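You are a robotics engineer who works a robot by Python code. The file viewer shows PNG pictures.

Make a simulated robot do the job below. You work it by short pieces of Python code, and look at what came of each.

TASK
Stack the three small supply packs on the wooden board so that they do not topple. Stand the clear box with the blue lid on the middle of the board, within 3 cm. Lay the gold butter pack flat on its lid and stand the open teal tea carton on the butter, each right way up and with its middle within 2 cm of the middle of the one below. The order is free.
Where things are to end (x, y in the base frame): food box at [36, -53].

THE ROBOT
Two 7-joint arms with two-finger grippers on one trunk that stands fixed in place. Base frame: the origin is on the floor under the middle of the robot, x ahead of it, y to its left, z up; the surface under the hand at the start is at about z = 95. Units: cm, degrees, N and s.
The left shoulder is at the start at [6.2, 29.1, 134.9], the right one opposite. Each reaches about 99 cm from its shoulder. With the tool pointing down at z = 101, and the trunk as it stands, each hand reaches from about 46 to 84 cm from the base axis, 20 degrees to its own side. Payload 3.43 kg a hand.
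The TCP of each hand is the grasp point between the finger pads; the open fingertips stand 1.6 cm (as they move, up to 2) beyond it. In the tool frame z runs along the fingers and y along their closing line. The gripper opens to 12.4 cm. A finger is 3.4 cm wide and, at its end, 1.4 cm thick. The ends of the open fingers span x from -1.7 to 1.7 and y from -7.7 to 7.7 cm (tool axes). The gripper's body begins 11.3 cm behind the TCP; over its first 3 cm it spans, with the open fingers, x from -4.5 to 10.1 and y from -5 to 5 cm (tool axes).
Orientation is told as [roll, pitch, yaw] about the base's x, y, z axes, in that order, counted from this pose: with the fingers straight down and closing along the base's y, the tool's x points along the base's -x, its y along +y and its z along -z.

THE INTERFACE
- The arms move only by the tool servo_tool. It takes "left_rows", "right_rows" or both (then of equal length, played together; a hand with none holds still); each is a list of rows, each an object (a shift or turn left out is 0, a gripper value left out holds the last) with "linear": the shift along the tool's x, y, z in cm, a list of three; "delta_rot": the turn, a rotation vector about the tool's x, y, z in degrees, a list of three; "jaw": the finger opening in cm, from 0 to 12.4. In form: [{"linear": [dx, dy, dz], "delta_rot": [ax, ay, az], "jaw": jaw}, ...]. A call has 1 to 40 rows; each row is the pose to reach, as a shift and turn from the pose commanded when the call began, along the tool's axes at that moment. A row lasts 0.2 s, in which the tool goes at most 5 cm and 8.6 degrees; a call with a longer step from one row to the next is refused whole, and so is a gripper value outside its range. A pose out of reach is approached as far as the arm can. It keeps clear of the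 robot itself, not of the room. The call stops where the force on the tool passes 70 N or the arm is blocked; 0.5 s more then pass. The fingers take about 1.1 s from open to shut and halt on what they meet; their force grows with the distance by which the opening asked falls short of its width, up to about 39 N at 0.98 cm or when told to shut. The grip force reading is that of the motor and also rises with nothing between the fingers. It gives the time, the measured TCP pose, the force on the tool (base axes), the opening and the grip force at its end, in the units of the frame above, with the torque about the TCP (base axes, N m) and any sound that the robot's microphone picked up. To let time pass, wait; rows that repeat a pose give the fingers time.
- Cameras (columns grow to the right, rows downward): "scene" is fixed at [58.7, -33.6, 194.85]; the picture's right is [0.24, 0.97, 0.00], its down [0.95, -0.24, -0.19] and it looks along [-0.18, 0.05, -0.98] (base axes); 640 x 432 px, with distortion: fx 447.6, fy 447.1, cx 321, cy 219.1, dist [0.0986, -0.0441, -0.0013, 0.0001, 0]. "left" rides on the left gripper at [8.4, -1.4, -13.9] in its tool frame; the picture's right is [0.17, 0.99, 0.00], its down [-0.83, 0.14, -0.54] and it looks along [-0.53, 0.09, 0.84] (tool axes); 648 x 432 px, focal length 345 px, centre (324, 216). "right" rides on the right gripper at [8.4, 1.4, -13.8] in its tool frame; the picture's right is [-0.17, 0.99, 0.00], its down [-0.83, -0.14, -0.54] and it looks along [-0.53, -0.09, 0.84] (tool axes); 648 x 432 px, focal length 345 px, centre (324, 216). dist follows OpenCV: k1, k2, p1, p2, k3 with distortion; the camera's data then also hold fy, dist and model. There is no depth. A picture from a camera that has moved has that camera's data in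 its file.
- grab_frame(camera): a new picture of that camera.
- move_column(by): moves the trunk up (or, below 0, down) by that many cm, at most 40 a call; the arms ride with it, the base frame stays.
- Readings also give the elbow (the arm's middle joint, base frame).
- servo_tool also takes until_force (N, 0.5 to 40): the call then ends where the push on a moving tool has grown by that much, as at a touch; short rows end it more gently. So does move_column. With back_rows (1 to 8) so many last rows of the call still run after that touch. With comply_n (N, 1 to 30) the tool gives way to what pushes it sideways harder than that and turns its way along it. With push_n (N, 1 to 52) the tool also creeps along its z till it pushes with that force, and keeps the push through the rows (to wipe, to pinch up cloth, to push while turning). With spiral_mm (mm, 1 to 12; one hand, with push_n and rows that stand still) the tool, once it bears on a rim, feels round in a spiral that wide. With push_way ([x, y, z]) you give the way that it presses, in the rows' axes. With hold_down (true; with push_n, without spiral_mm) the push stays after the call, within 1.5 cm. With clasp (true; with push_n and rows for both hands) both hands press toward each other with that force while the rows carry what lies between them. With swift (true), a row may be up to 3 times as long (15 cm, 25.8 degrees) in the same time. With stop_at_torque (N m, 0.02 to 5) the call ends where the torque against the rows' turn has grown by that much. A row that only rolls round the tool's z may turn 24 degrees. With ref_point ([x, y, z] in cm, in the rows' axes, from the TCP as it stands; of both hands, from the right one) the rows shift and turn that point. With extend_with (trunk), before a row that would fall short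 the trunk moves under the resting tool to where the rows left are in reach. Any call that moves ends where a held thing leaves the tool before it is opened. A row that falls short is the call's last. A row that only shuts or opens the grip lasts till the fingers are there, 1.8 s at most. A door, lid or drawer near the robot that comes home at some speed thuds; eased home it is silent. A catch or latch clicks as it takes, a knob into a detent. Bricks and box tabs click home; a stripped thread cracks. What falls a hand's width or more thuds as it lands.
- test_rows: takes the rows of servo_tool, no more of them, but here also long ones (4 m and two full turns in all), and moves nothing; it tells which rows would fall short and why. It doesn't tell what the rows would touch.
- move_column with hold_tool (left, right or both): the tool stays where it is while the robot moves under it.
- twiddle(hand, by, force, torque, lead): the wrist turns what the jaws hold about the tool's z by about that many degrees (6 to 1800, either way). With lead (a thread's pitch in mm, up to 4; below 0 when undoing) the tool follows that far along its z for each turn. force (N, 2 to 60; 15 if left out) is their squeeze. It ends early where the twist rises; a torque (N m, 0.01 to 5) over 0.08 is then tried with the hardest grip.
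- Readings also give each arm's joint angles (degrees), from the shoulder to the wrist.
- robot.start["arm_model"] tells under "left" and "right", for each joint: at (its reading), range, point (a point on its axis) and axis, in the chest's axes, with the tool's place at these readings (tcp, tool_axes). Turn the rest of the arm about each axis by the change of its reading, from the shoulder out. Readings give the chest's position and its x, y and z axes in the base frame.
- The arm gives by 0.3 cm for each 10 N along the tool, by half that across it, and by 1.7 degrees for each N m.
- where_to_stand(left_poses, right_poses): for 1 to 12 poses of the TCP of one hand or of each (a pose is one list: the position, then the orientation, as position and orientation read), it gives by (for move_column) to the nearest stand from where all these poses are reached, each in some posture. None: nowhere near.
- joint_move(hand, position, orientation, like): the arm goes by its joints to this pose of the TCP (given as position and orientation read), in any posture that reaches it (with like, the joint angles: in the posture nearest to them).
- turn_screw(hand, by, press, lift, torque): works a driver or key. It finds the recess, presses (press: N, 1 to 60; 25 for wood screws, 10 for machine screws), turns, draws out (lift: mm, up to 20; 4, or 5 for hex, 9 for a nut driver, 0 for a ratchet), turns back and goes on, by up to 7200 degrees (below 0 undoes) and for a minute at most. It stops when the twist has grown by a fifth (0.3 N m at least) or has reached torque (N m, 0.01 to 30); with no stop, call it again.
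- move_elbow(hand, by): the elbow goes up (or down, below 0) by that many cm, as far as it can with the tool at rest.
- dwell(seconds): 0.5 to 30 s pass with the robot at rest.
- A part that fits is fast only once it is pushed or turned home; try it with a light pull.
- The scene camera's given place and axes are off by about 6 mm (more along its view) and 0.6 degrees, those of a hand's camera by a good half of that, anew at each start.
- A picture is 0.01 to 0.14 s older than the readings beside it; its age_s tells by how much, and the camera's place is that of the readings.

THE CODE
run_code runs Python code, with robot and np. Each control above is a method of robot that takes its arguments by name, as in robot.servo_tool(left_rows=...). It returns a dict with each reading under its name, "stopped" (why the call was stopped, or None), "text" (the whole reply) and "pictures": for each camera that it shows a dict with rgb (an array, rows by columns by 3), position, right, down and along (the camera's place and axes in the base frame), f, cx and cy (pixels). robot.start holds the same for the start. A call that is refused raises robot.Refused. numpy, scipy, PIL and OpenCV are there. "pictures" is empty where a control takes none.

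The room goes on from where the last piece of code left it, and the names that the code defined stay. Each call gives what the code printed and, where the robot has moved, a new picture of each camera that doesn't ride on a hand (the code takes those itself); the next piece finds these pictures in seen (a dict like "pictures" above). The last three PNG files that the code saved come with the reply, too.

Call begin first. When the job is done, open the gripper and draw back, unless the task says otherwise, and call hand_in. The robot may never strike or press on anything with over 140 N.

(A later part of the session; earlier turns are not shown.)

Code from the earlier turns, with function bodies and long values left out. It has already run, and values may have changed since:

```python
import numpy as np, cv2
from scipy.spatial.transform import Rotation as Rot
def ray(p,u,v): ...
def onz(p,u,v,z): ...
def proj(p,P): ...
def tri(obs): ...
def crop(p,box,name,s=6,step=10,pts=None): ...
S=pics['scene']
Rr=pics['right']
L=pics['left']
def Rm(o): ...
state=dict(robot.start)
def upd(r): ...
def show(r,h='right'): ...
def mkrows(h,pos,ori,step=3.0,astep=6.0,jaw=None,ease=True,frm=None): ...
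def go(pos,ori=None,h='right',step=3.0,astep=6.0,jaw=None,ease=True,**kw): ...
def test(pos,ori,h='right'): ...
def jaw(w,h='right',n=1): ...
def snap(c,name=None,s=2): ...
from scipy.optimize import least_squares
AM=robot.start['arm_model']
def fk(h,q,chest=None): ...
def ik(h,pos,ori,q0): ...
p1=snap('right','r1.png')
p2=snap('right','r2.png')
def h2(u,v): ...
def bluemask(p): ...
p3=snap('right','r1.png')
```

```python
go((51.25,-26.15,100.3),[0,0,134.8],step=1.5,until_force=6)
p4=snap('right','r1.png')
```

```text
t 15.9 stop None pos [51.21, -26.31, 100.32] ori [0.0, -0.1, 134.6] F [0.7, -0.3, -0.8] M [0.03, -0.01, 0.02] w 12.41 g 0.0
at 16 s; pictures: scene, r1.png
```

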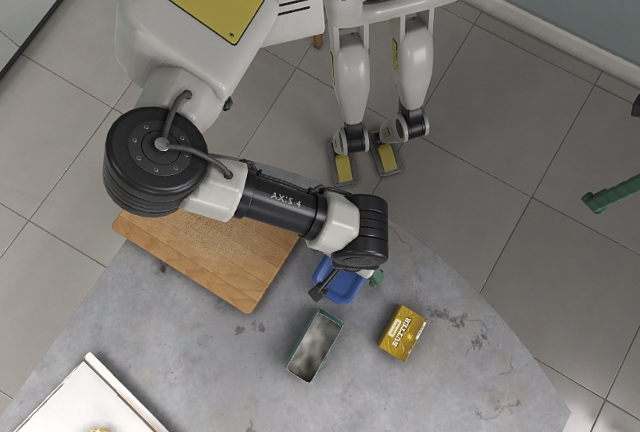

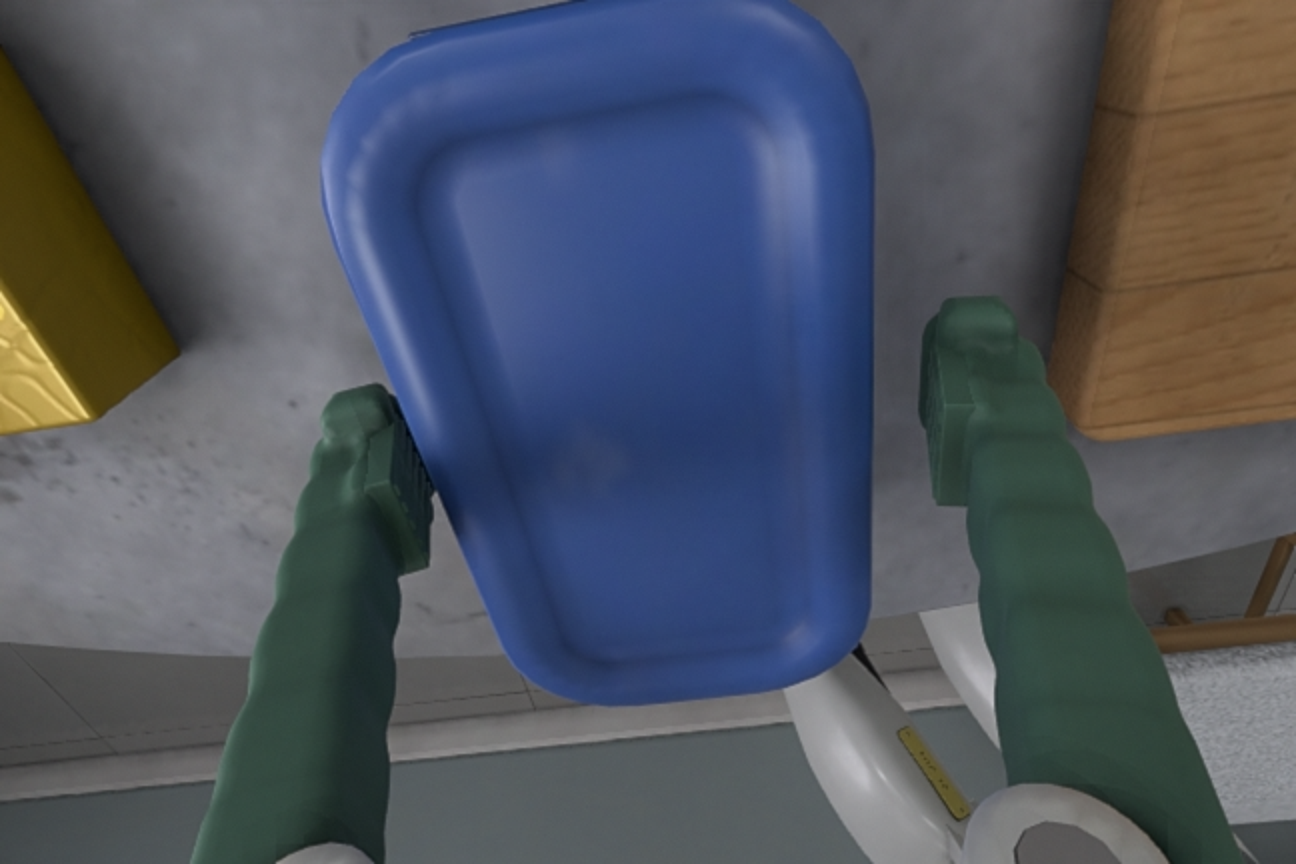

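```python
go((51.5,-26.1,100.3),[0,0,134.8],step=1.5)
r=upd(robot.servo_tool(right_rows=[{'jaw':w} for w in [11.5,10.8,10.3,10.0,9.7,9.5,9.3,9.3]]));show(r)
p4=snap('right','r1.png')
```

```text
t 16.6 stop None pos [51.52, -25.98, 100.36] ori [0.1, -0.1, 134.6] F [-0.8, -0.9, -0.7] M [-0.03, 0.0, -0.02] w 12.41 g 0.0
t 19.0 stop None pos [51.52, -26.0, 100.37] ori [0.1, -0.1, 134.6] F [-0.1, -0.4, -0.1] M [-0.04, -0.01, -0.01] w 10.36 g 37.7
at 19 s; pictures: scene, r1.png
```

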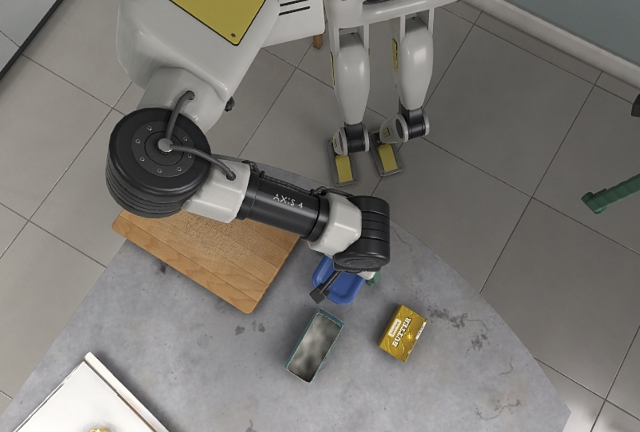

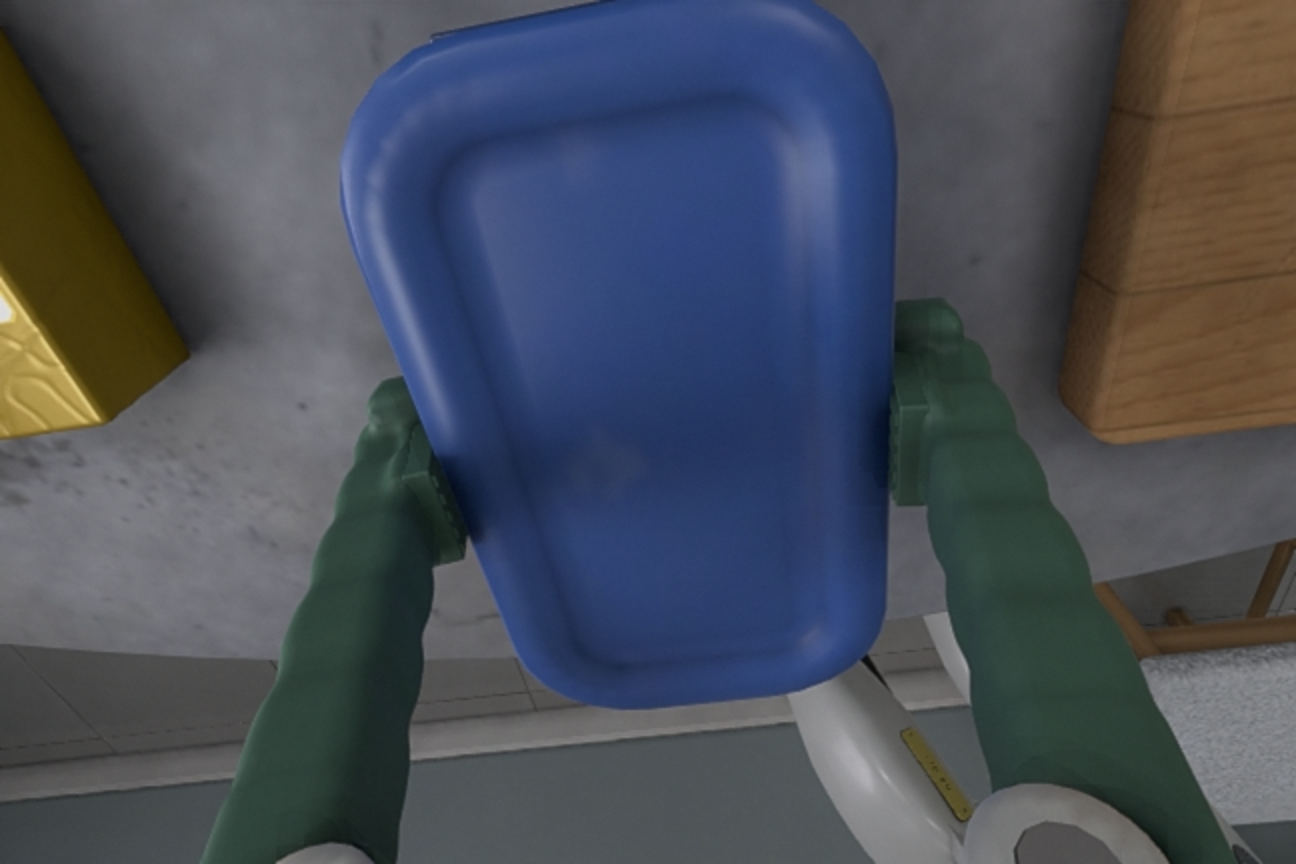

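```python
jaw(9.7,n=2)
go((51.5,-26.0,103),[0,0,134.8],step=1.2)
show(upd(robot.dwell(seconds=0.6)))
go((51.0,-26.5,109),[0,0,134.8],step=2)
p5=snap('right','r1.png')
snap('left','l1.png')
test((35.9,-52.8,109),[0,0,134.8])
```

```text
t 19.6 stop None pos [51.52, -26.0, 100.37] ori [0.1, -0.1, 134.6] F [-0.1, 0.1, 0.2] M [0.01, 0.0, 0.0] w 10.41 g 20.8
t 20.8 stop None pos [51.37, -26.01, 103.17] ori [-0.2, 0.0, 134.8] F [0.2, -0.1, -1.4] M [-0.04, 0.0, -0.02] w 10.41 g 21.1
t 21.4 stop None pos [51.37, -26.02, 103.15] ori [-0.2, -0.1, 134.7] F [-0.1, 0.2, -0.5] M [0.0, 0.05, -0.01] w 10.41 g 21.2
t 22.9 stop None pos [51.0, -26.34, 108.82] ori [0.1, 0.3, 135.2] F [-0.3, 0.5, -1.2] M [0.02, 0.02, -0.01] w 10.41 g 20.6
every row is in reach
at 23 s; pictures: scene, r1.png, l1.png
```

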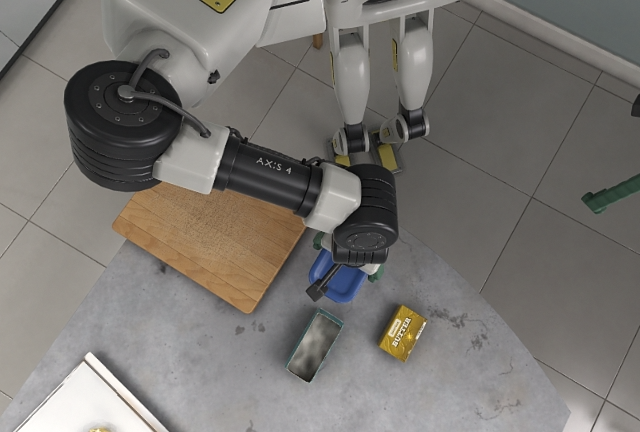

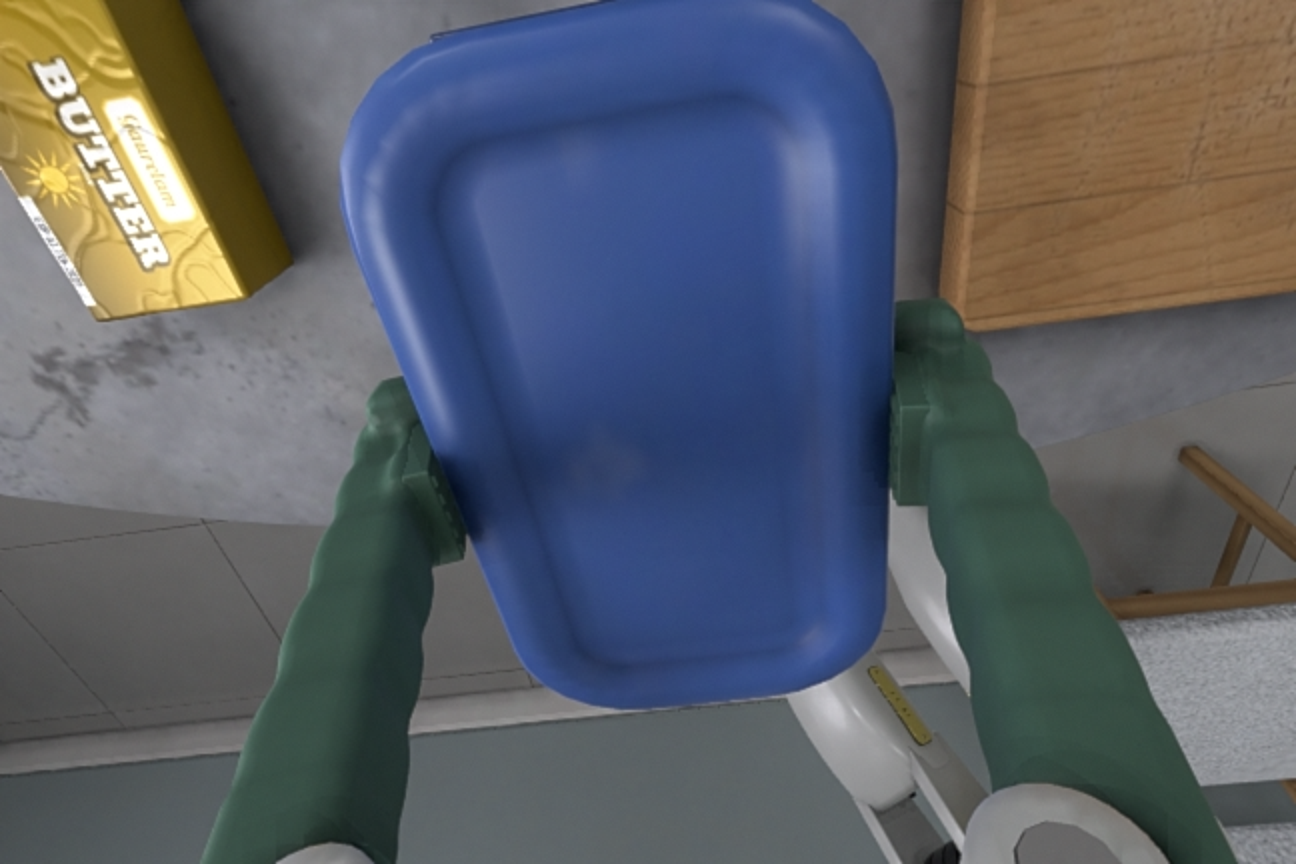

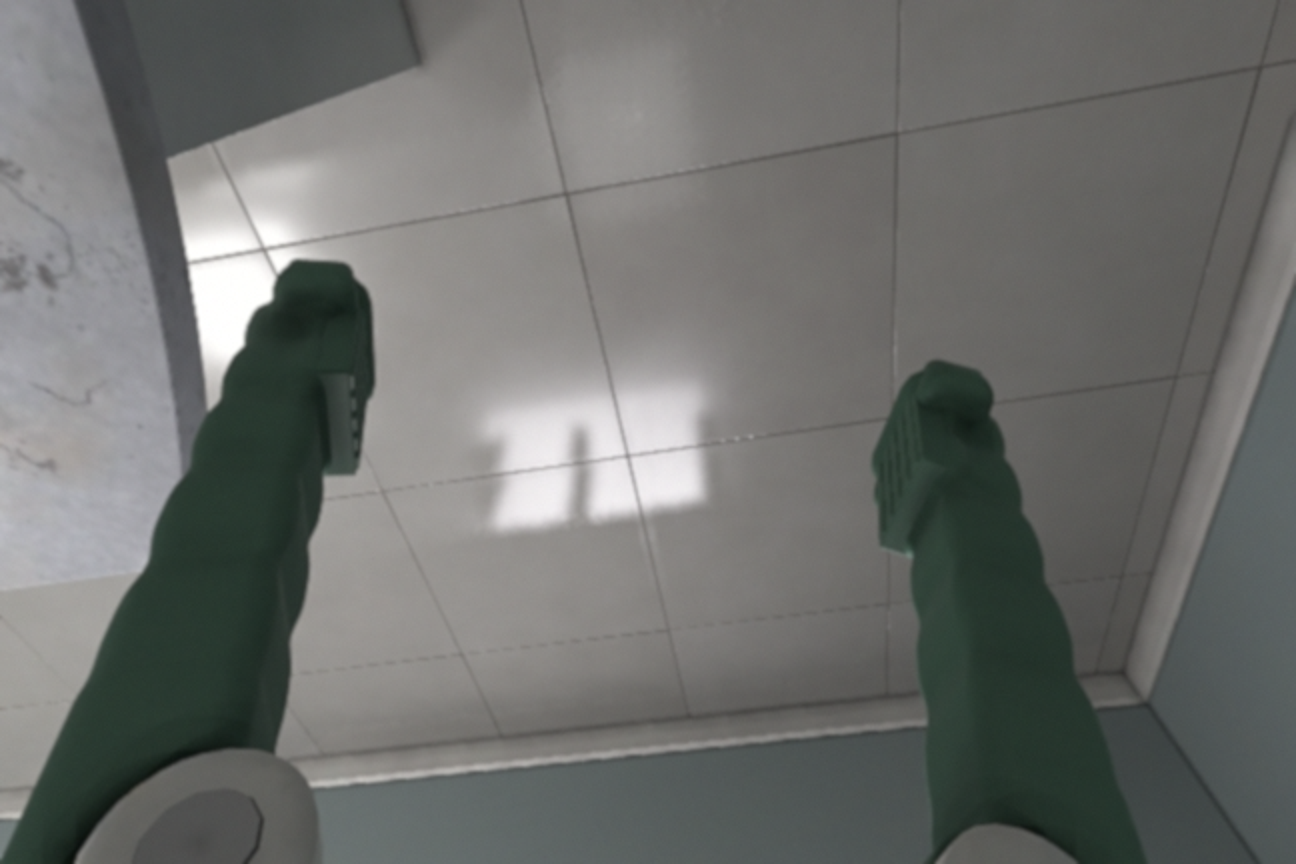

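```python
go((47,-30,111.5),[0,0,134.8],step=2.5)
go((35.9,-52.8,110),[0,0,134.8],step=3)
go((35.9,-52.8,105.5),[0,0,134.8],step=2)
p6=snap('right','r1.png')
go((35.9,-52.8,101.3),[0,0,134.8],step=0.25,ease=False,until_force=3)
show(upd(robot.dwell(seconds=0.6)))
p7=snap('right','r2.png')
```

```text
t 24.1 stop None pos [46.94, -30.13, 111.39] ori [0.1, 0.1, 134.6] F [0.2, -0.3, -0.7] M [0.01, 0.01, 0.02] w 10.41 g 20.6
t 27.2 stop None pos [35.94, -52.73, 109.92] ori [0.0, 0.0, 134.6] F [0.5, -1.0, -0.6] M [-0.03, 0.0, 0.02] w 10.41 g 20.8
t 28.4 stop None pos [35.85, -52.93, 105.58] ori [-0.1, 0.0, 134.8] F [-0.7, 0.6, -0.5] M [0.0, 0.01, 0.03] w 10.41 g 20.5
t 31.9 stop stopped in row 15 (right hand): the force on the tool changed by as much as was asked; the commanded pose now lies on the row's line, as far along as the tool got pos [36.19, -52.71, 102.48] ori [-0.1, 0.0, 134.8] F [-0.2, -0.4, 1.1] M [-0.03, 0.01, 0.0] w 10.41 g 20.8
t 32.5 stop None pos [36.18, -52.7, 102.48] ori [0.0, 0.0, 134.8] F [0.1, 0.1, 1.4] M [0.0, 0.0, 0.01] w 10.41 g 20.9
at 33 s; pictures: scene, r1.png, r2.png
```

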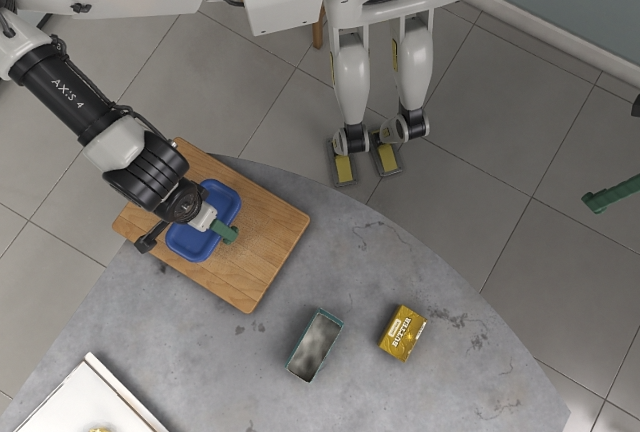

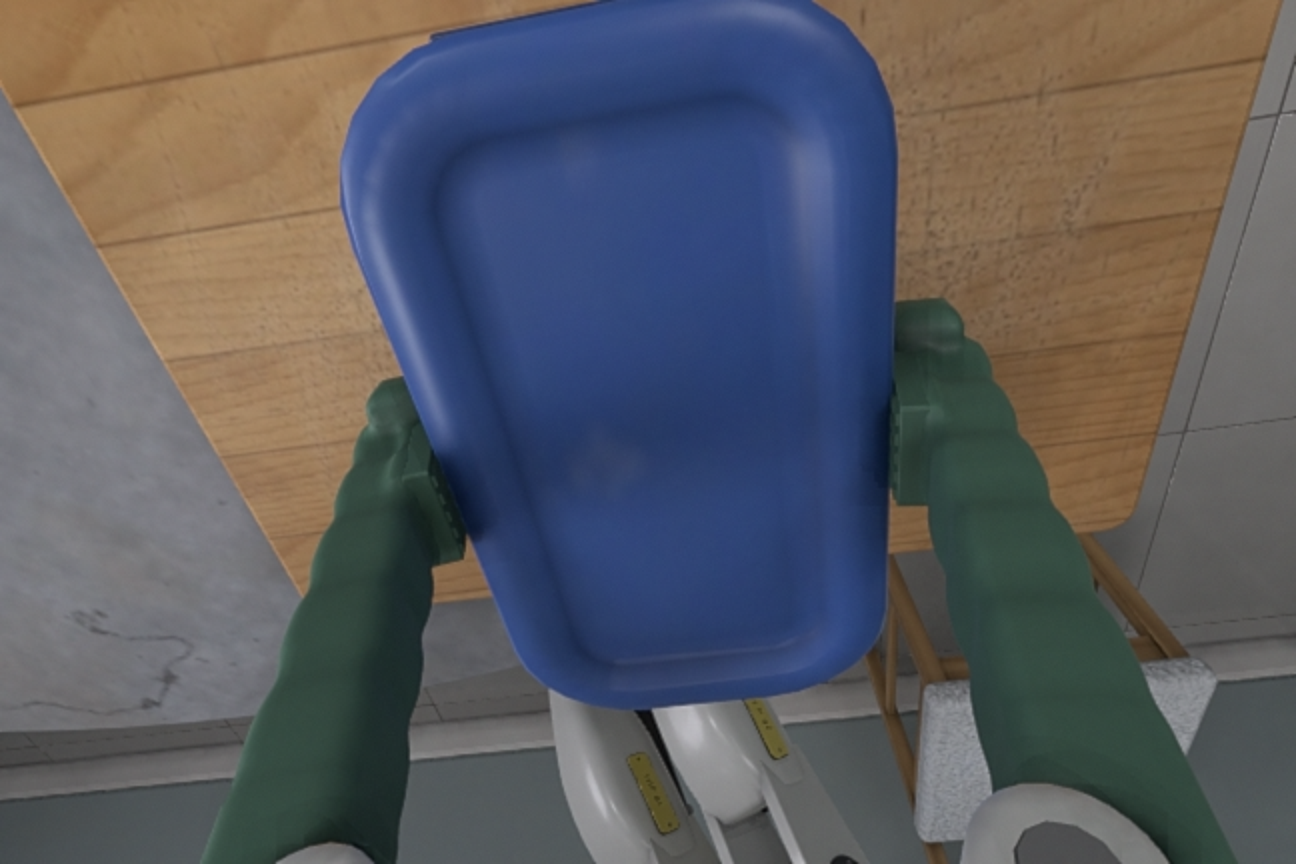

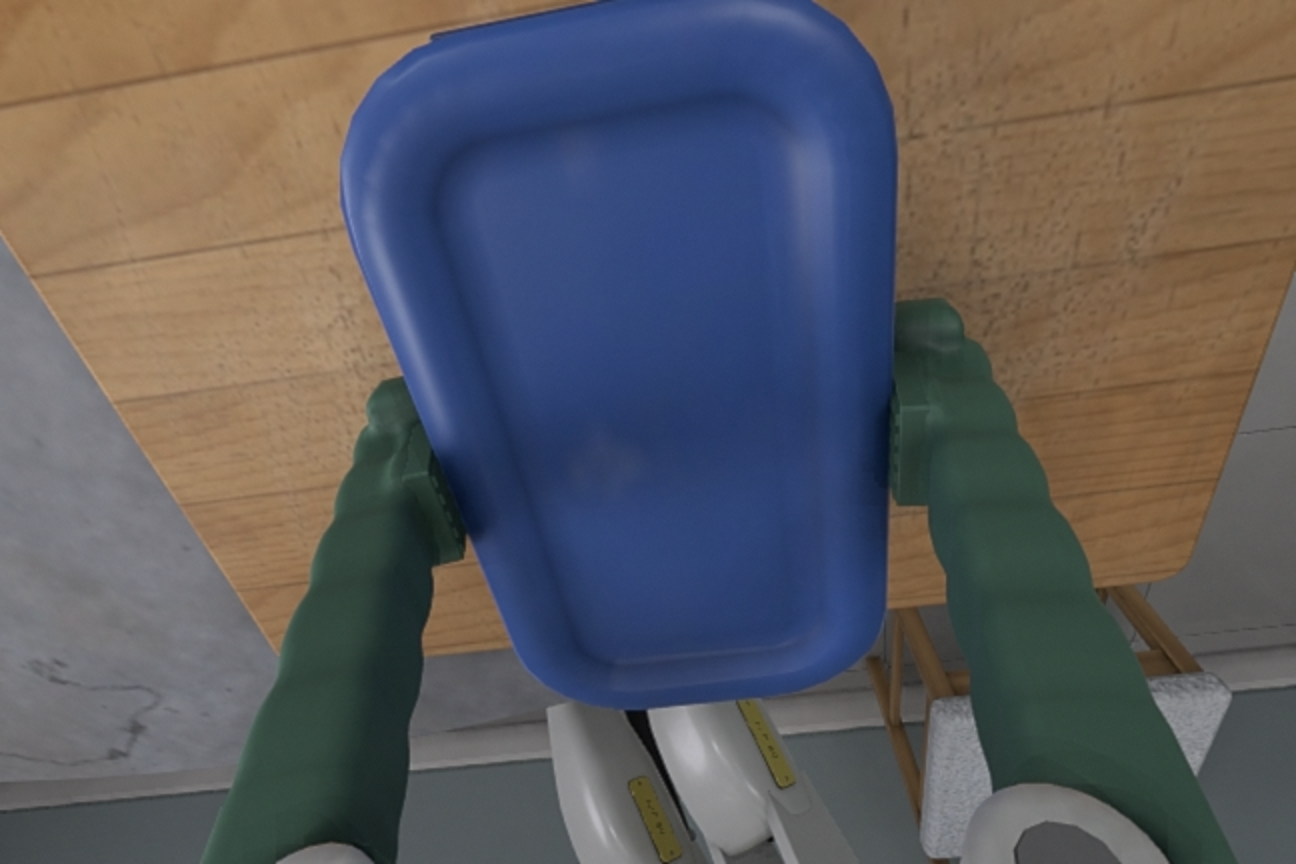

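```python
BOX=np.array(state['right_position'])
r=upd(robot.servo_tool(right_rows=[{'jaw':w} for w in [10.3,10.8,11.5,12.4,12.4]]));show(r)
go((36.18,-52.7,112),[0,0,134.8],step=2)
p8=snap('right','r1.png')
for z in [104.1]:
    c=bluemask(p8);P=np.array([onz(p8,u,v,z)[:2] for u,v in c],np.float32)
    r=cv2.minAreaRect(P);print(z,np.round(r[0],2),np.round(r[1],2),round(r[2],1))
go((45,-45,120),[0,0,134.8],step=3)
print(state['right_joint angles'])
for P,o in [((68,-19,110),[0,0,135]),((68,-19,98),[0,0,135])]: test(P,o)
print(robot.where_to_stand(right_poses=[[*P,0,0,135] for P in [(68,-19,98),(68,-19,112),(36,-53,106),(36,-53,114)]])['text'])
```

```text
t 34.3 stop None pos [36.17, -52.7, 102.48] ori [0.0, 0.1, 135.1] F [0.8, -0.3, -0.1] M [0.02, 0.01, 0.02] w 12.36 g 0.1
t 36.4 stop None pos [36.03, -52.69, 112.07] ori [0.0, 0.1, 135.1] F [-0.7, 0.3, -0.1] M [0.01, 0.03, 0.0] w 12.36 g 0.0
104.1 [ 35.64 -52.83] [ 9.66 16.93] 45.3
t 38.5 stop None pos [45.04, -45.2, 119.86] ori [0.0, -0.2, 134.5] F [0.8, 0.7, -0.4] M [0.01, 0.01, 0.0] w 12.36 g 0.0
[3.8, 134.9, 20.5, 116.5, -63.5, 34.2, 6.4]
right hand would fall short: row 12, 13, 14, 15, 16, 17, 18, 19 (row 12: joint 2, 5 at its end (1 is at the shoulder); short by 2.8 cm and 0.0 degrees; another posture of the arm reaches the last pose; with extend_with the robot looks for a place from which the rows are in reach)
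right hand would fall short: row 13, 14, 15, 16, 17, 18, 19, 20, 21 (row 13: joint 2, 5 at its end (1 is at the shoulder); short by 1.0 cm and 0.0 degrees; another posture of the arm reaches the last pose; with extend_with the robot looks for a place from which the rows are in reach)
by: -10.0
at 38 s; pictures: scene, r1.png
```

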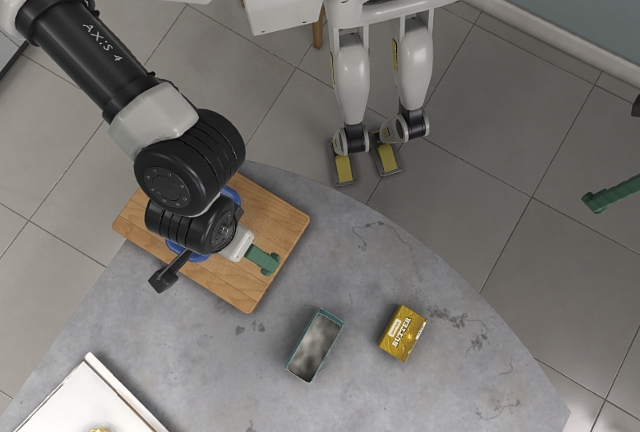

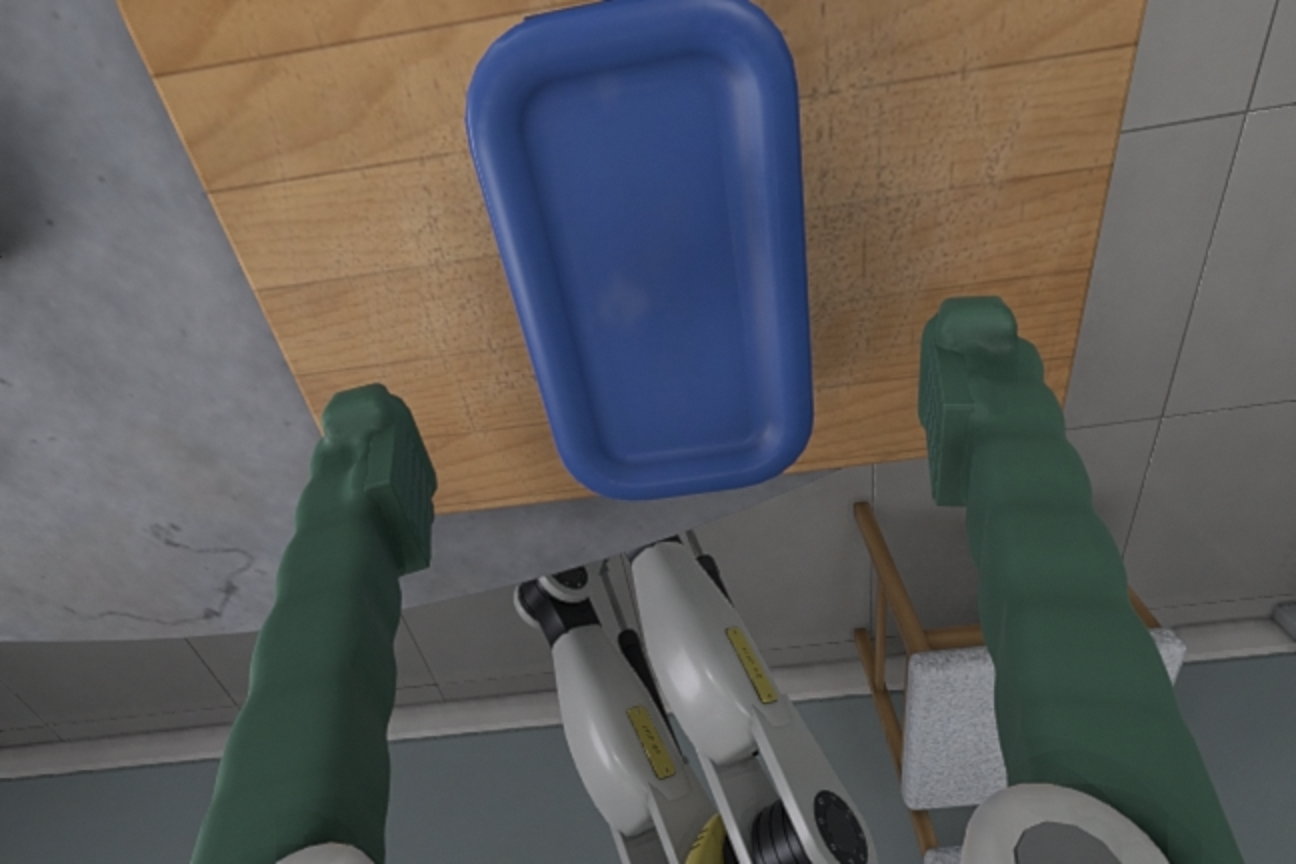

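```python
def tilt(yaw,t): return [0,t,yaw]
for t in [-20,-12,12,20]:
    for P in [(68,-19,108),(68,-19,98)]:
        print(t,P,end=' ');test(P,tilt(135,t))
for q0 in [[129,-23,147,65,47,33,86],[120,10,-122,59,-67,21,6]]:
    q=np.array(q0,float)
    for P in [(68,-19,98),(68,-19,112),(60,-30,114),(50,-42,114),(36,-53,114),(36,-53,106),(66,-37,101),(36,-53,122)]:
        q,e=ik('right',np.array(P),[0,0,135],q);print(P,q.round(0),round(e,2))
```

```text
-20 (68, -19, 108) right hand would fall short: row 11, 12, 13, 14, 15, 16, 17, 18, 19 (row 11: joint 2, 5 at its end (1 is at the shoulder); short by 0.6 cm and 0.0 degrees; another posture of the arm reaches the last pose; with extend_with the robot looks for a place from which the rows are in reach)
-20 (68, -19, 98) right hand would fall short: row 13, 14, 15, 16, 17, 18, 19, 20, 21 (row 13: joint 2, 5 at its end (1 is at the shoulder); short by 1.7 cm and 1.0 degrees; another posture of the arm reaches the last pose; with extend_with the robot looks for a place from which the rows are in reach)
-12 (68, -19, 108) right hand would fall short: row 12, 13, 14, 15, 16, 17, 18, 19 (row 12: joint 2, 5 at its end (1 is at the shoulder); short by 2.8 cm and 1.0 degrees; another posture of the arm reaches the last pose; with extend_with the robot looks for a place from which the rows are in reach)
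-12 (68, -19, 98) right hand would fall short: row 13, 14, 15, 16, 17, 18, 19, 20, 21 (row 13: joint 2, 5 at its end (1 is at the shoulder); short by 1.1 cm and 1.0 degrees; another posture of the arm reaches the last pose; with extend_with the robot looks for a place from which the rows are in reach)
12 (68, -19, 108) right hand would fall short: row 12, 13, 14, 15, 16, 17, 18, 19 (row 12: joint 2, 5 at its end (1 is at the shoulder); short by 2.9 cm and 1.0 degrees; another posture of the arm reaches the last pose; with extend_with the robot looks for a place from which the rows are in reach)
12 (68, -19, 98) right hand would fall short: row 13, 14, 15, 16, 17, 18, 19, 20, 21 (row 13: joint 2, 5 at its end (1 is at the shoulder); short by 1.7 cm and 1.0 degrees; another posture of the arm reaches the last pose; with extend_with the robot looks for a place from which the rows are in reach)
20 (68, -19, 108) right hand would fall short: row 11, 12, 13, 14, 15, 16, 17, 18, 19 (row 11: joint 2, 5 at its end (1 is at the shoulder); short by 1.1 cm and 1.0 degrees; another posture of the arm reaches the last pose; with extend_with the robot looks for a place from which the rows are in reach)
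20 (68, -19, 98) right hand would fall short: row 13, 14, 15, 16, 17, 18, 19, 20, 21 (row 13: joint 2, 5 at its end (1 is at the shoulder); short by 2.7 cm and 1.0 degrees; another posture of the arm reaches the last pose; with extend_with the robot looks for a place from which the rows are in reach)
(68, -19, 98) [131. -23. 147.  66.  48.  34.  87.] 0.21
(68, -19, 112) [144. -23. 145.  67.  61.  42.  94.] 0.01
(60, -30, 114) [153. -23. 139.  93.  57.  35.  71.] 0.01
(50, -42, 114) [154. -19. 125. 112.  58.  28.  46.] 0.01
(36, -53, 114) [149.  -9. 103. 127.  62.  24.  15.] 0.0
(36, -53, 106) [142.  -5. 111. 127.  59.  12.  15.] 0.0
(66, -37, 101) [130. -14. 129.  73.  61.  26.  75.] 0.0
(36, -53, 122) [156. -12.  97. 123.  66.  36.  19.] 0.0
(68, -19, 98) [ 123.   10. -122.   61.  -67.   23.    8.] 0.0
(68, -19, 112) [ 139.    8. -129.   64.  -68.   38.   10.] 0.0
(60, -30, 114) [ 147.   29. -126.   91.  -71.   29.   12.] 0.0
(50, -42, 114) [ 155.   52. -127.  109.  -79.   21.    6.] 0.0
(36, -53, 114) [ 170.   67. -145.  120.  -84.   18.   -2.] 5.81
(36, -53, 106) [ 169.   78. -147.  124.  -84.    7.   -4.] 1.68
(66, -37, 101) [ 128.   30. -124.   70.  -69.   20.   -5.] 0.0
(36, -53, 122) [ 170.   57. -144.  113.  -84.   27.   -4.] 10.52
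at 38 s; pictures: scene
```

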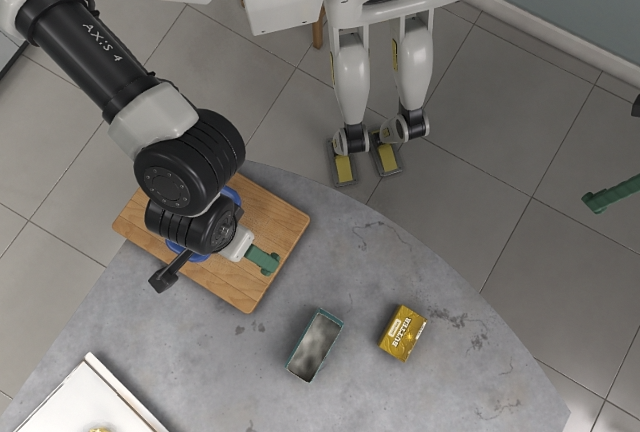

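```python
sv=(state['chest position'],state['chest axes']);print(sv)
for dz,pit in [(0,22.7),(9,22.7),(9,10),(5,15),(-10,22.7),(-10,30),(-20,22.7),(-20,35)]:
    state['chest position']=[4.5,0,135.6+dz];state['chest axes']=Rot.from_euler('y',pit,degrees=True).as_matrix().T.tolist()
    out=[]
    for P in [(68,-19,98),(68,-19,106)]:
        q,e=ik('right',np.array(P),[0,0,135],np.array([-40,145,60,80,-75,20,20.]));out.append((q.round(0).tolist(),round(e,2)))
    print(dz,pit,out)
state['chest position'],state['chest axes']=sv
for P in [(66,-21,98),(67,-20,98),(68,-19,97.5)]:
    test(P,[0,0,135])
```

```text
([4.66, -0.04, 135.01], [[0.9176, 0.0, -0.3976], [-0.0001, 1.0, 0.0], [0.3976, 0.0, 0.9176]])
0 22.7 [([-66.0, 147.0, 80.0, 85.0, -69.0, 1.0, 8.0], np.float64(8.21)), ([-63.0, 147.0, 88.0, 86.0, -79.0, 2.0, 8.0], np.float64(7.93))]
9 22.7 [([-66.0, 147.0, 66.0, 86.0, -53.0, 1.0, 9.0], np.float64(9.98)), ([-66.0, 147.0, 78.0, 86.0, -67.0, 1.0, 8.0], np.float64(8.33))]
9 10 [([-66.0, 147.0, 48.0, 95.0, -39.0, 6.0, 17.0], np.float64(12.99)), ([-66.0, 147.0, 58.0, 92.0, -52.0, 8.0, 16.0], np.float64(10.08))]
5 15 [([-66.0, 147.0, 60.0, 90.0, -51.0, 5.0, 13.0], np.float64(10.2)), ([-66.0, 147.0, 72.0, 88.0, -65.0, 6.0, 12.0], np.float64(8.46))]
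-10 22.7 [([-61.0, 147.0, 88.0, 86.0, -80.0, 4.0, 9.0], np.float64(7.98)), ([-53.0, 147.0, 87.0, 86.0, -83.0, 10.0, 10.0], np.float64(8.47))]
-10 30 [([-54.0, 147.0, 88.0, 86.0, -80.0, 4.0, 9.0], np.float64(8.04)), ([-45.0, 147.0, 87.0, 86.0, -83.0, 10.0, 10.0], np.float64(8.55))]
-20 22.7 [([-51.0, 147.0, 87.0, 86.0, -84.0, 12.0, 10.0], np.float64(8.68)), ([-41.0, 147.0, 83.0, 86.0, -84.0, 19.0, 10.0], np.float64(9.85))]
-20 35 [([-38.0, 147.0, 87.0, 86.0, -84.0, 12.0, 10.0], np.float64(8.82)), ([-29.0, 147.0, 83.0, 86.0, -84.0, 19.0, 10.0], np.float64(10.01))]
right hand would fall short: row 14, 15, 16, 17, 18, 19, 20 (row 14: joint 2, 5 at its end (1 is at the shoulder); short by 2.7 cm and 0.0 degrees; another posture of the arm reaches the last pose; with extend_with the robot looks for a place from which the rows are in reach)
right hand would fall short: row 13, 14, 15, 16, 17, 18, 19, 20 (row 13: joint 2, 5 at its end (1 is at the shoulder); short by 1.5 cm and 0.0 degrees; another posture of the arm reaches the last pose; with extend_with the robot looks for a place from which the rows are in reach)
right hand would fall short: row 13, 14, 15, 16, 17, 18, 19, 20, 21 (row 13: joint 2, 5 at its end (1 is at the shoulder); short by 0.9 cm and 0.0 degrees; another posture of the arm reaches the last pose; with extend_with the robot looks for a place from which the rows are in reach)
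at 38 s; pictures: scene
```

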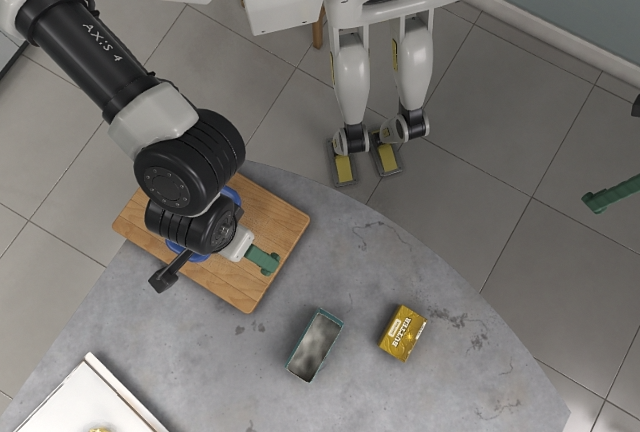

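```python
go((48,-42,128),[0,0,135])
qA,e=ik('right',np.array([52,-38,127]),[0,0,135],np.array([154,-19,125,112,58,28,46.]));print(qA.round(0),e)
try:
    r=upd(robot.joint_move(hand='right',position=[52,-38,127],orientation=[0,0,135],like=qA.tolist()));show(r)
    print(r['text'])
except robot.Refused as ex: print('refused',ex)
```

```text
t 40.0 stop None pos [48.14, -41.95, 127.96] ori [-0.2, -0.2, 135.1] F [-1.1, -0.1, -0.5] M [0.02, 0.04, 0.0] w 12.36 g 0.0
[167. -21. 127. 102.  66.  45.  61.] 0.006769966705972305
refused it found no way there; nothing moved
at 40 s; pictures: scene
```

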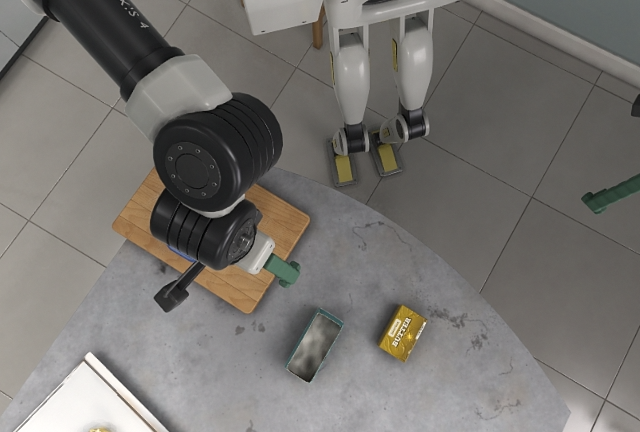

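```python
def ik5(pos,ori,q0,q5):
    rg=np.array(AM['right']['range']);Rt=Rm(ori)
    def f(q):
        p,R,_=fk('right',q)
        return np.r_[p-pos,Rot.from_matrix(Rt.T@R).as_rotvec(degrees=True)*0.5,0.2*(q[4]-q5)]
    s=least_squares(f,np.clip(q0,rg[:,0]+.1,rg[:,1]-.1),bounds=(rg[:,0],rg[:,1]),max_nfev=80)
    return s.x,np.linalg.norm(s.fun)
print(state['right_joint angles'])
for P in [(48,-42,128),(42,-52,124)]:
    q=np.array(state['right_joint angles'])
    for q5 in range(-60,71,10):
        q,e=ik5(np.array(P),[0,0,135],q,q5);print(P,q.round(0),round(e,2),fk('right',q)[2][3].round(0))
```

```text
[3.4, 142.5, 27.7, 106.5, -69.3, 45.0, 2.8]
(48, -42, 128) [  7. 147.  20. 108. -60.  47.   6.] 0.05 [ 19. -49. 165.]
(48, -42, 128) [  9. 147.  17. 110. -55.  47.   8.] 1.48 [ 18. -49. 165.]
(48, -42, 128) [ 10. 147.  14. 112. -51.  46.  10.] 2.94 [ 17. -49. 165.]
(48, -42, 128) [ 12. 147.  11. 113. -47.  46.  11.] 4.44 [ 16. -50. 166.]
(48, -42, 128) [ 13. 147.   9. 114. -43.  46.  12.] 5.97 [ 15. -50. 166.]
(48, -42, 128) [ 14. 147.   6. 114. -39.  45.  13.] 7.52 [ 15. -50. 166.]
(48, -42, 128) [ 15. 147.   4. 115. -36.  45.  14.] 9.08 [ 14. -50. 166.]
(48, -42, 128) [ 16. 147.   1. 115. -32.  45.  14.] 10.66 [ 14. -50. 166.]
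(48, -42, 128) [ 16. 147.  -1. 115. -28.  45.  15.] 12.24 [ 14. -50. 166.]
(48, -42, 128) [ 16. 147.  -4. 115. -25.  46.  15.] 13.82 [ 14. -50. 166.]
(48, -42, 128) [ 16. 147.  -6. 114. -21.  47.  16.] 15.4 [ 14. -50. 166.]
(48, -42, 128) [ 16. 147.  -9. 113. -16.  48.  17.] 16.97 [ 14. -51. 166.]
(48, -42, 128) [ 15. 147. -12. 111. -11.  50.  18.] 18.52 [ 14. -51. 165.]
(48, -42, 128) [ 12. 147. -16. 106.  -0.  56.  21.] 20.0 [ 16. -51. 165.]
(42, -52, 124) [ 17. 139.   3. 114. -60.  41.  -6.] 0.0 [ 13. -54. 163.]
(42, -52, 124) [ 17. 145.  -4. 115. -50.  43.  -3.] 0.0 [ 13. -51. 165.]
(42, -52, 124) [ 18. 147.  -7. 115. -44.  43.  -1.] 1.09 [ 13. -50. 166.]
(42, -52, 124) [ 18. 147. -10. 116. -41.  43.  -1.] 2.73 [ 12. -51. 166.]
(42, -52, 124) [ 19. 147. -12. 116. -38.  42.  -0.] 4.38 [ 12. -51. 166.]
(42, -52, 124) [ 19. 147. -14. 116. -35.  42.   0.] 6.02 [ 12. -51. 166.]
(42, -52, 124) [ 19. 147. -16. 116. -31.  42.   0.] 7.66 [ 12. -51. 166.]
(42, -52, 124) [ 19. 147. -18. 116. -28.  42.   1.] 9.3 [ 12. -51. 166.]
(42, -52, 124) [ 19. 147. -21. 115. -24.  43.   1.] 10.92 [ 12. -51. 166.]
(42, -52, 124) [ 18. 147. -23. 114. -20.  44.   1.] 12.52 [ 12. -51. 165.]
(42, -52, 124) [ 17. 147. -26. 113. -15.  45.   2.] 14.09 [ 13. -51. 165.]
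(42, -52, 124) [ 15. 147. -30. 110.  -7.  48.   3.] 15.6 [ 14. -51. 165.]
(42, -52, 124) [-13. 147. -26.  64.  84.  96.  91.] 14.69 [ 28. -51. 158.]
(42, -52, 124) [-13. 147. -26.  64.  84.  96.  91.] 14.16 [ 28. -51. 158.]
at 40 s; pictures: none, as the robot has not moved
```

```python
for yaw,t in [(45,-15),(45,-20),(45,-25),(45,-30),(-135,20),(-135,25)]:
    for P in [(68,-19,106),(68,-19,98)]:
        q,e=ik('right',np.array(P),[0,t,yaw],np.array([-40,145,60,80,-75,20,100. if yaw>0 else -70]))
        print(yaw,t,P,q.round(0),round(e,2),'toolz',Rm([0,t,yaw])[:,2].round(2),end=' ');test(P,[0,t,yaw])
print('LEFT')
for yaw in [135,45]:
  for P in [(68,-19,108),(68,-19,98),(52,-27,98),(56,-28,98)]:
    q,e=ik('left',np.array(P),[0,0,yaw],np.array([125,-10,-110,60,-60,20,-20.]))
    print(yaw,P,q.round(0),round(e,2),end=' ');test(P,[0,0,yaw],'left')
```

```text
45 -15 (68, -19, 106) [-63. 147.  88.  86. -72.   1.  98.] 2.37 toolz [ 0.18  0.18 -0.97] right hand would fall short: row 18, 19, 20, 21, 22, 23 (row 18: joint 2, 5 at its end (1 is at the shoulder); short by 1.0 cm and 2.0 degrees; another posture of the arm reaches the last pose; with extend_with the robot looks for a place from which the rows are in reach)
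45 -15 (68, -19, 98) [-66. 147.  79.  86. -61.  -1.  98.] 2.7 toolz [ 0.18  0.18 -0.97] right hand would fall short: row 18, 19, 20, 21, 22, 23 (row 18: joint 1, 2 at its end (1 is at the shoulder); short by 0.7 cm and 1.0 degrees; another posture of the arm reaches the last pose; with extend_with the robot looks for a place from which the rows are in reach)
45 -20 (68, -19, 106) [-63. 147.  88.  86. -69.   0.  98.] 0.54 toolz [ 0.24  0.24 -0.94] right hand would fall short: row 21, 22, 23 (row 21: joint 2 at its end (1 is at the shoulder); short by 0.6 cm and 1.0 degrees; another posture of the arm reaches the last pose; with extend_with the robot looks for a place from which the rows are in reach)
45 -20 (68, -19, 98) [-66. 147.  78.  86. -57.  -2.  98.] 0.96 toolz [ 0.24  0.24 -0.94] right hand would fall short: row 21, 22, 23 (row 21: joint 1, 2 at its end (1 is at the shoulder); short by 1.0 cm and 2.0 degrees; another posture of the arm reaches the last pose; with extend_with the robot looks for a place from which the rows are in reach)
45 -25 (68, -19, 106) [-50. 147.  63.  92. -48.   7. 107.] 0.01 toolz [ 0.3   0.3  -0.91] every row is in reach
45 -25 (68, -19, 98) [-60. 147.  66.  89. -45.   1. 102.] 0.01 toolz [ 0.3   0.3  -0.91] every row is in reach
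45 -30 (68, -19, 106) [-49. 144.  61.  96. -41.   4. 107.] 0.01 toolz [ 0.35  0.35 -0.87] every row is in reach
45 -30 (68, -19, 98) [-57. 145.  58.  93. -34.  -0. 104.] 0.01 toolz [ 0.35  0.35 -0.87] every row is in reach
-135 20 (68, -19, 106) [-63. 147.  88.  86. -69.   0. -81.] 0.54 toolz [ 0.24  0.24 -0.94] right hand would fall short: row 21, 22, 23 (row 21: joint 2 at its end (1 is at the shoulder); short by 0.6 cm and 1.0 degrees; another posture of the arm reaches the last pose; with extend_with the robot looks for a place from which the rows are in reach)
-135 20 (68, -19, 98) [-66. 147.  78.  86. -57.  -2. -82.] 0.96 toolz [ 0.24  0.24 -0.94] right hand would fall short: row 21, 22, 23 (row 21: joint 1, 2 at its end (1 is at the shoulder); short by 1.1 cm and 2.0 degrees; another posture of the arm reaches the last pose; with extend_with the robot looks for a place from which the rows are in reach)
-135 25 (68, -19, 106) [-50. 147.  63.  92. -48.   7. -73.] 0.01 toolz [ 0.3   0.3  -0.91] every row is in reach
-135 25 (68, -19, 98) [-60. 147.  66.  89. -45.   1. -78.] 0.01 toolz [ 0.3   0.3  -0.91] every row is in reach
LEFT
135 (68, -19, 108) [ 132.  -23. -127.   46.  -52.   39.  -53.] 8.22 left hand would fall short: row 15, 16, 17, 18, 19, 20, 21, 22, 23, 24, 25, 26, 27, 28 (row 15: the arm would meet the robot's body; short by 1.2 cm and 3.0 degrees; no clear posture reaches the last pose from here; with extend_with the robot looks for a place from which the rows are in reach)
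135 (68, -19, 98) [ 119.  -23. -121.   40.  -58.   25.  -62.] 8.51 left hand would fall short: row 15, 16, 17, 18, 19, 20, 21, 22, 23, 24, 25, 26, 27, 28 (row 15: the arm would meet the robot's body; short by 1.7 cm and 4.0 degrees; no clear posture reaches the last pose from here; with extend_with the robot looks for a place from which the rows are in reach)
135 (52, -27, 98) [109. -23. -93.  56. -75.  -3. -57.] 8.06 left hand would fall short: row 16, 17, 18, 19, 20, 21, 22, 23, 24, 25, 26, 27, 28 (row 16: the arm would meet the robot's body; short by 2.9 cm and 6.0 degrees; no clear posture reaches the last pose from here; it does with the tool turned by [-21.0, -21.0, 0.0] degrees about the base axes; with extend_with the robot looks for a place from which the rows are in reach)
135 (56, -28, 98) [110. -23. -94.  51. -72.  -2. -62.] 9.59 left hand would fall short: row 15, 16, 17, 18, 19, 20, 21, 22, 23, 24, 25, 26, 27, 28 (row 15: the arm would meet the robot's body; short by 2.5 cm and 5.0 degrees; no clear posture reaches the last pose from here; with extend_with the robot looks for a place from which the rows are in reach)
45 (68, -19, 108) [ 132.  -23. -127.   46.  -52.   39. -143.] 8.22 left hand would fall short: row 12, 13, 14, 15, 16, 17, 18, 19, 20, 21, 22, 23 (row 12: the arm would meet the robot's body; short by 2.0 cm and 1.0 degrees; no clear posture reaches the last pose from here; with extend_with the robot looks for a place from which the rows are in reach)
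45 (68, -19, 98) [ 119.  -23. -121.   41.  -57.   25. -152.] 8.51 left hand would fall short: row 13, 14, 15, 16, 17, 18, 19, 20, 21, 22, 23, 24, 25 (row 13: the arm would meet the robot's body; short by 1.5 cm and 1.0 degrees; no clear posture reaches the last pose from here; it does with the tool turned by [-21.0, -21.0, 0.0] degrees about the base axes; with extend_with the robot looks for a place from which the rows are in reach)
45 (52, -27, 98) [ 109.  -23.  -93.   56.  -75.   -3. -147.] 8.06 left hand would fall short: row 14, 15, 16, 17, 18, 19, 20, 21, 22, 23, 24, 25, 26, 27 (row 14: the arm would meet the robot's body; short by 0.9 cm and 0.0 degrees; no clear posture reaches the last pose from here; it does with the tool turned by [-30.0, 0.0, 0.0] degrees about the base axes; with extend_with the robot looks for a place from which the rows are in reach)
45 (56, -28, 98) [ 110.  -23.  -94.   51.  -72.   -2. -152.] 9.59 left hand would fall short: row 14, 15, 16, 17, 18, 19, 20, 21, 22, 23, 24, 25, 26, 27, 28 (row 14: the arm would meet the robot's body; short by 0.8 cm and 0.0 degrees; no clear posture reaches the last pose from here; with extend_with the robot looks for a place from which the rows are in reach)
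at 40 s; pictures: scene
```

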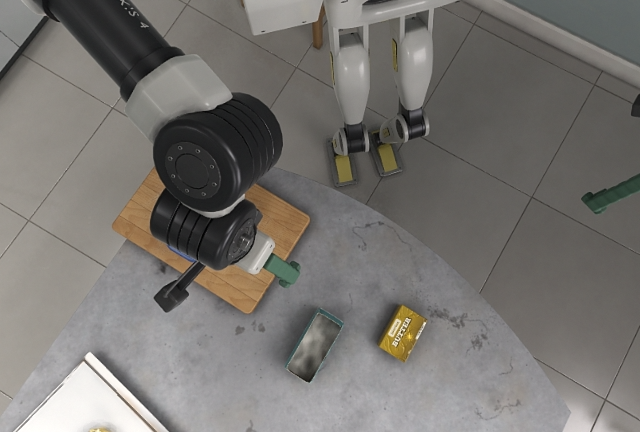

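```python
print('dot',tri([(p1,*h2(260,307)),(p2,*h2(483,269)),(p3,*h2(371,317)),(p4,*h2(302,406))]))
print('dot+S',tri([(p1,*h2(260,307)),(p2,*h2(483,269)),(p3,*h2(371,317)),(p4,*h2(302,406)),(S,393.3,288.8)]))
print('butter top c',tri([(p1,*h2(171,303)),(p2,*h2(409,260)),(p3,*h2(233,311)),(p4,*h2(108,422)),(p5,*h2(247,297))]))
print('butter bot c',tri([(p1,*h2(206,279)),(p2,*h2(429,235)),(p3,*h2(284,272)),(p4,*h2(189,355)),(p5,*h2(293,263))]))
OB=[0,26,-135]
test((62,-25,116),OB)
go((62,-25,116),OB,astep=7)
q1=snap('right','r1.png')
print(state['right_joint angles'])
```

```text
dot (array([ 58.85, -17.69,  95.6 ]), [0.11, 0.06, 0.14, 0.02])
dot+S (array([ 58.98, -17.41,  95.15]), [0.07, 0.1, 0.23, 0.12, 0.35])
butter top c (array([ 62.22, -17.5 ,  99.48]), [0.13, 0.03, 0.07, 0.07, 0.1])
butter bot c (array([ 62.21, -17.62,  95.82]), [0.14, 0.09, 0.1, 0.04, 0.16])
every row is in reach
t 44.2 stop None pos [61.86, -25.23, 116.02] ori [0.2, 25.7, -135.2] F [-0.1, 0.2, -0.4] M [0.01, 0.05, 0.02] w 12.36 g 0.1
[-23.0, 140.6, 42.9, 107.9, -38.9, 16.4, -64.8]
at 44 s; pictures: scene, r1.png
```

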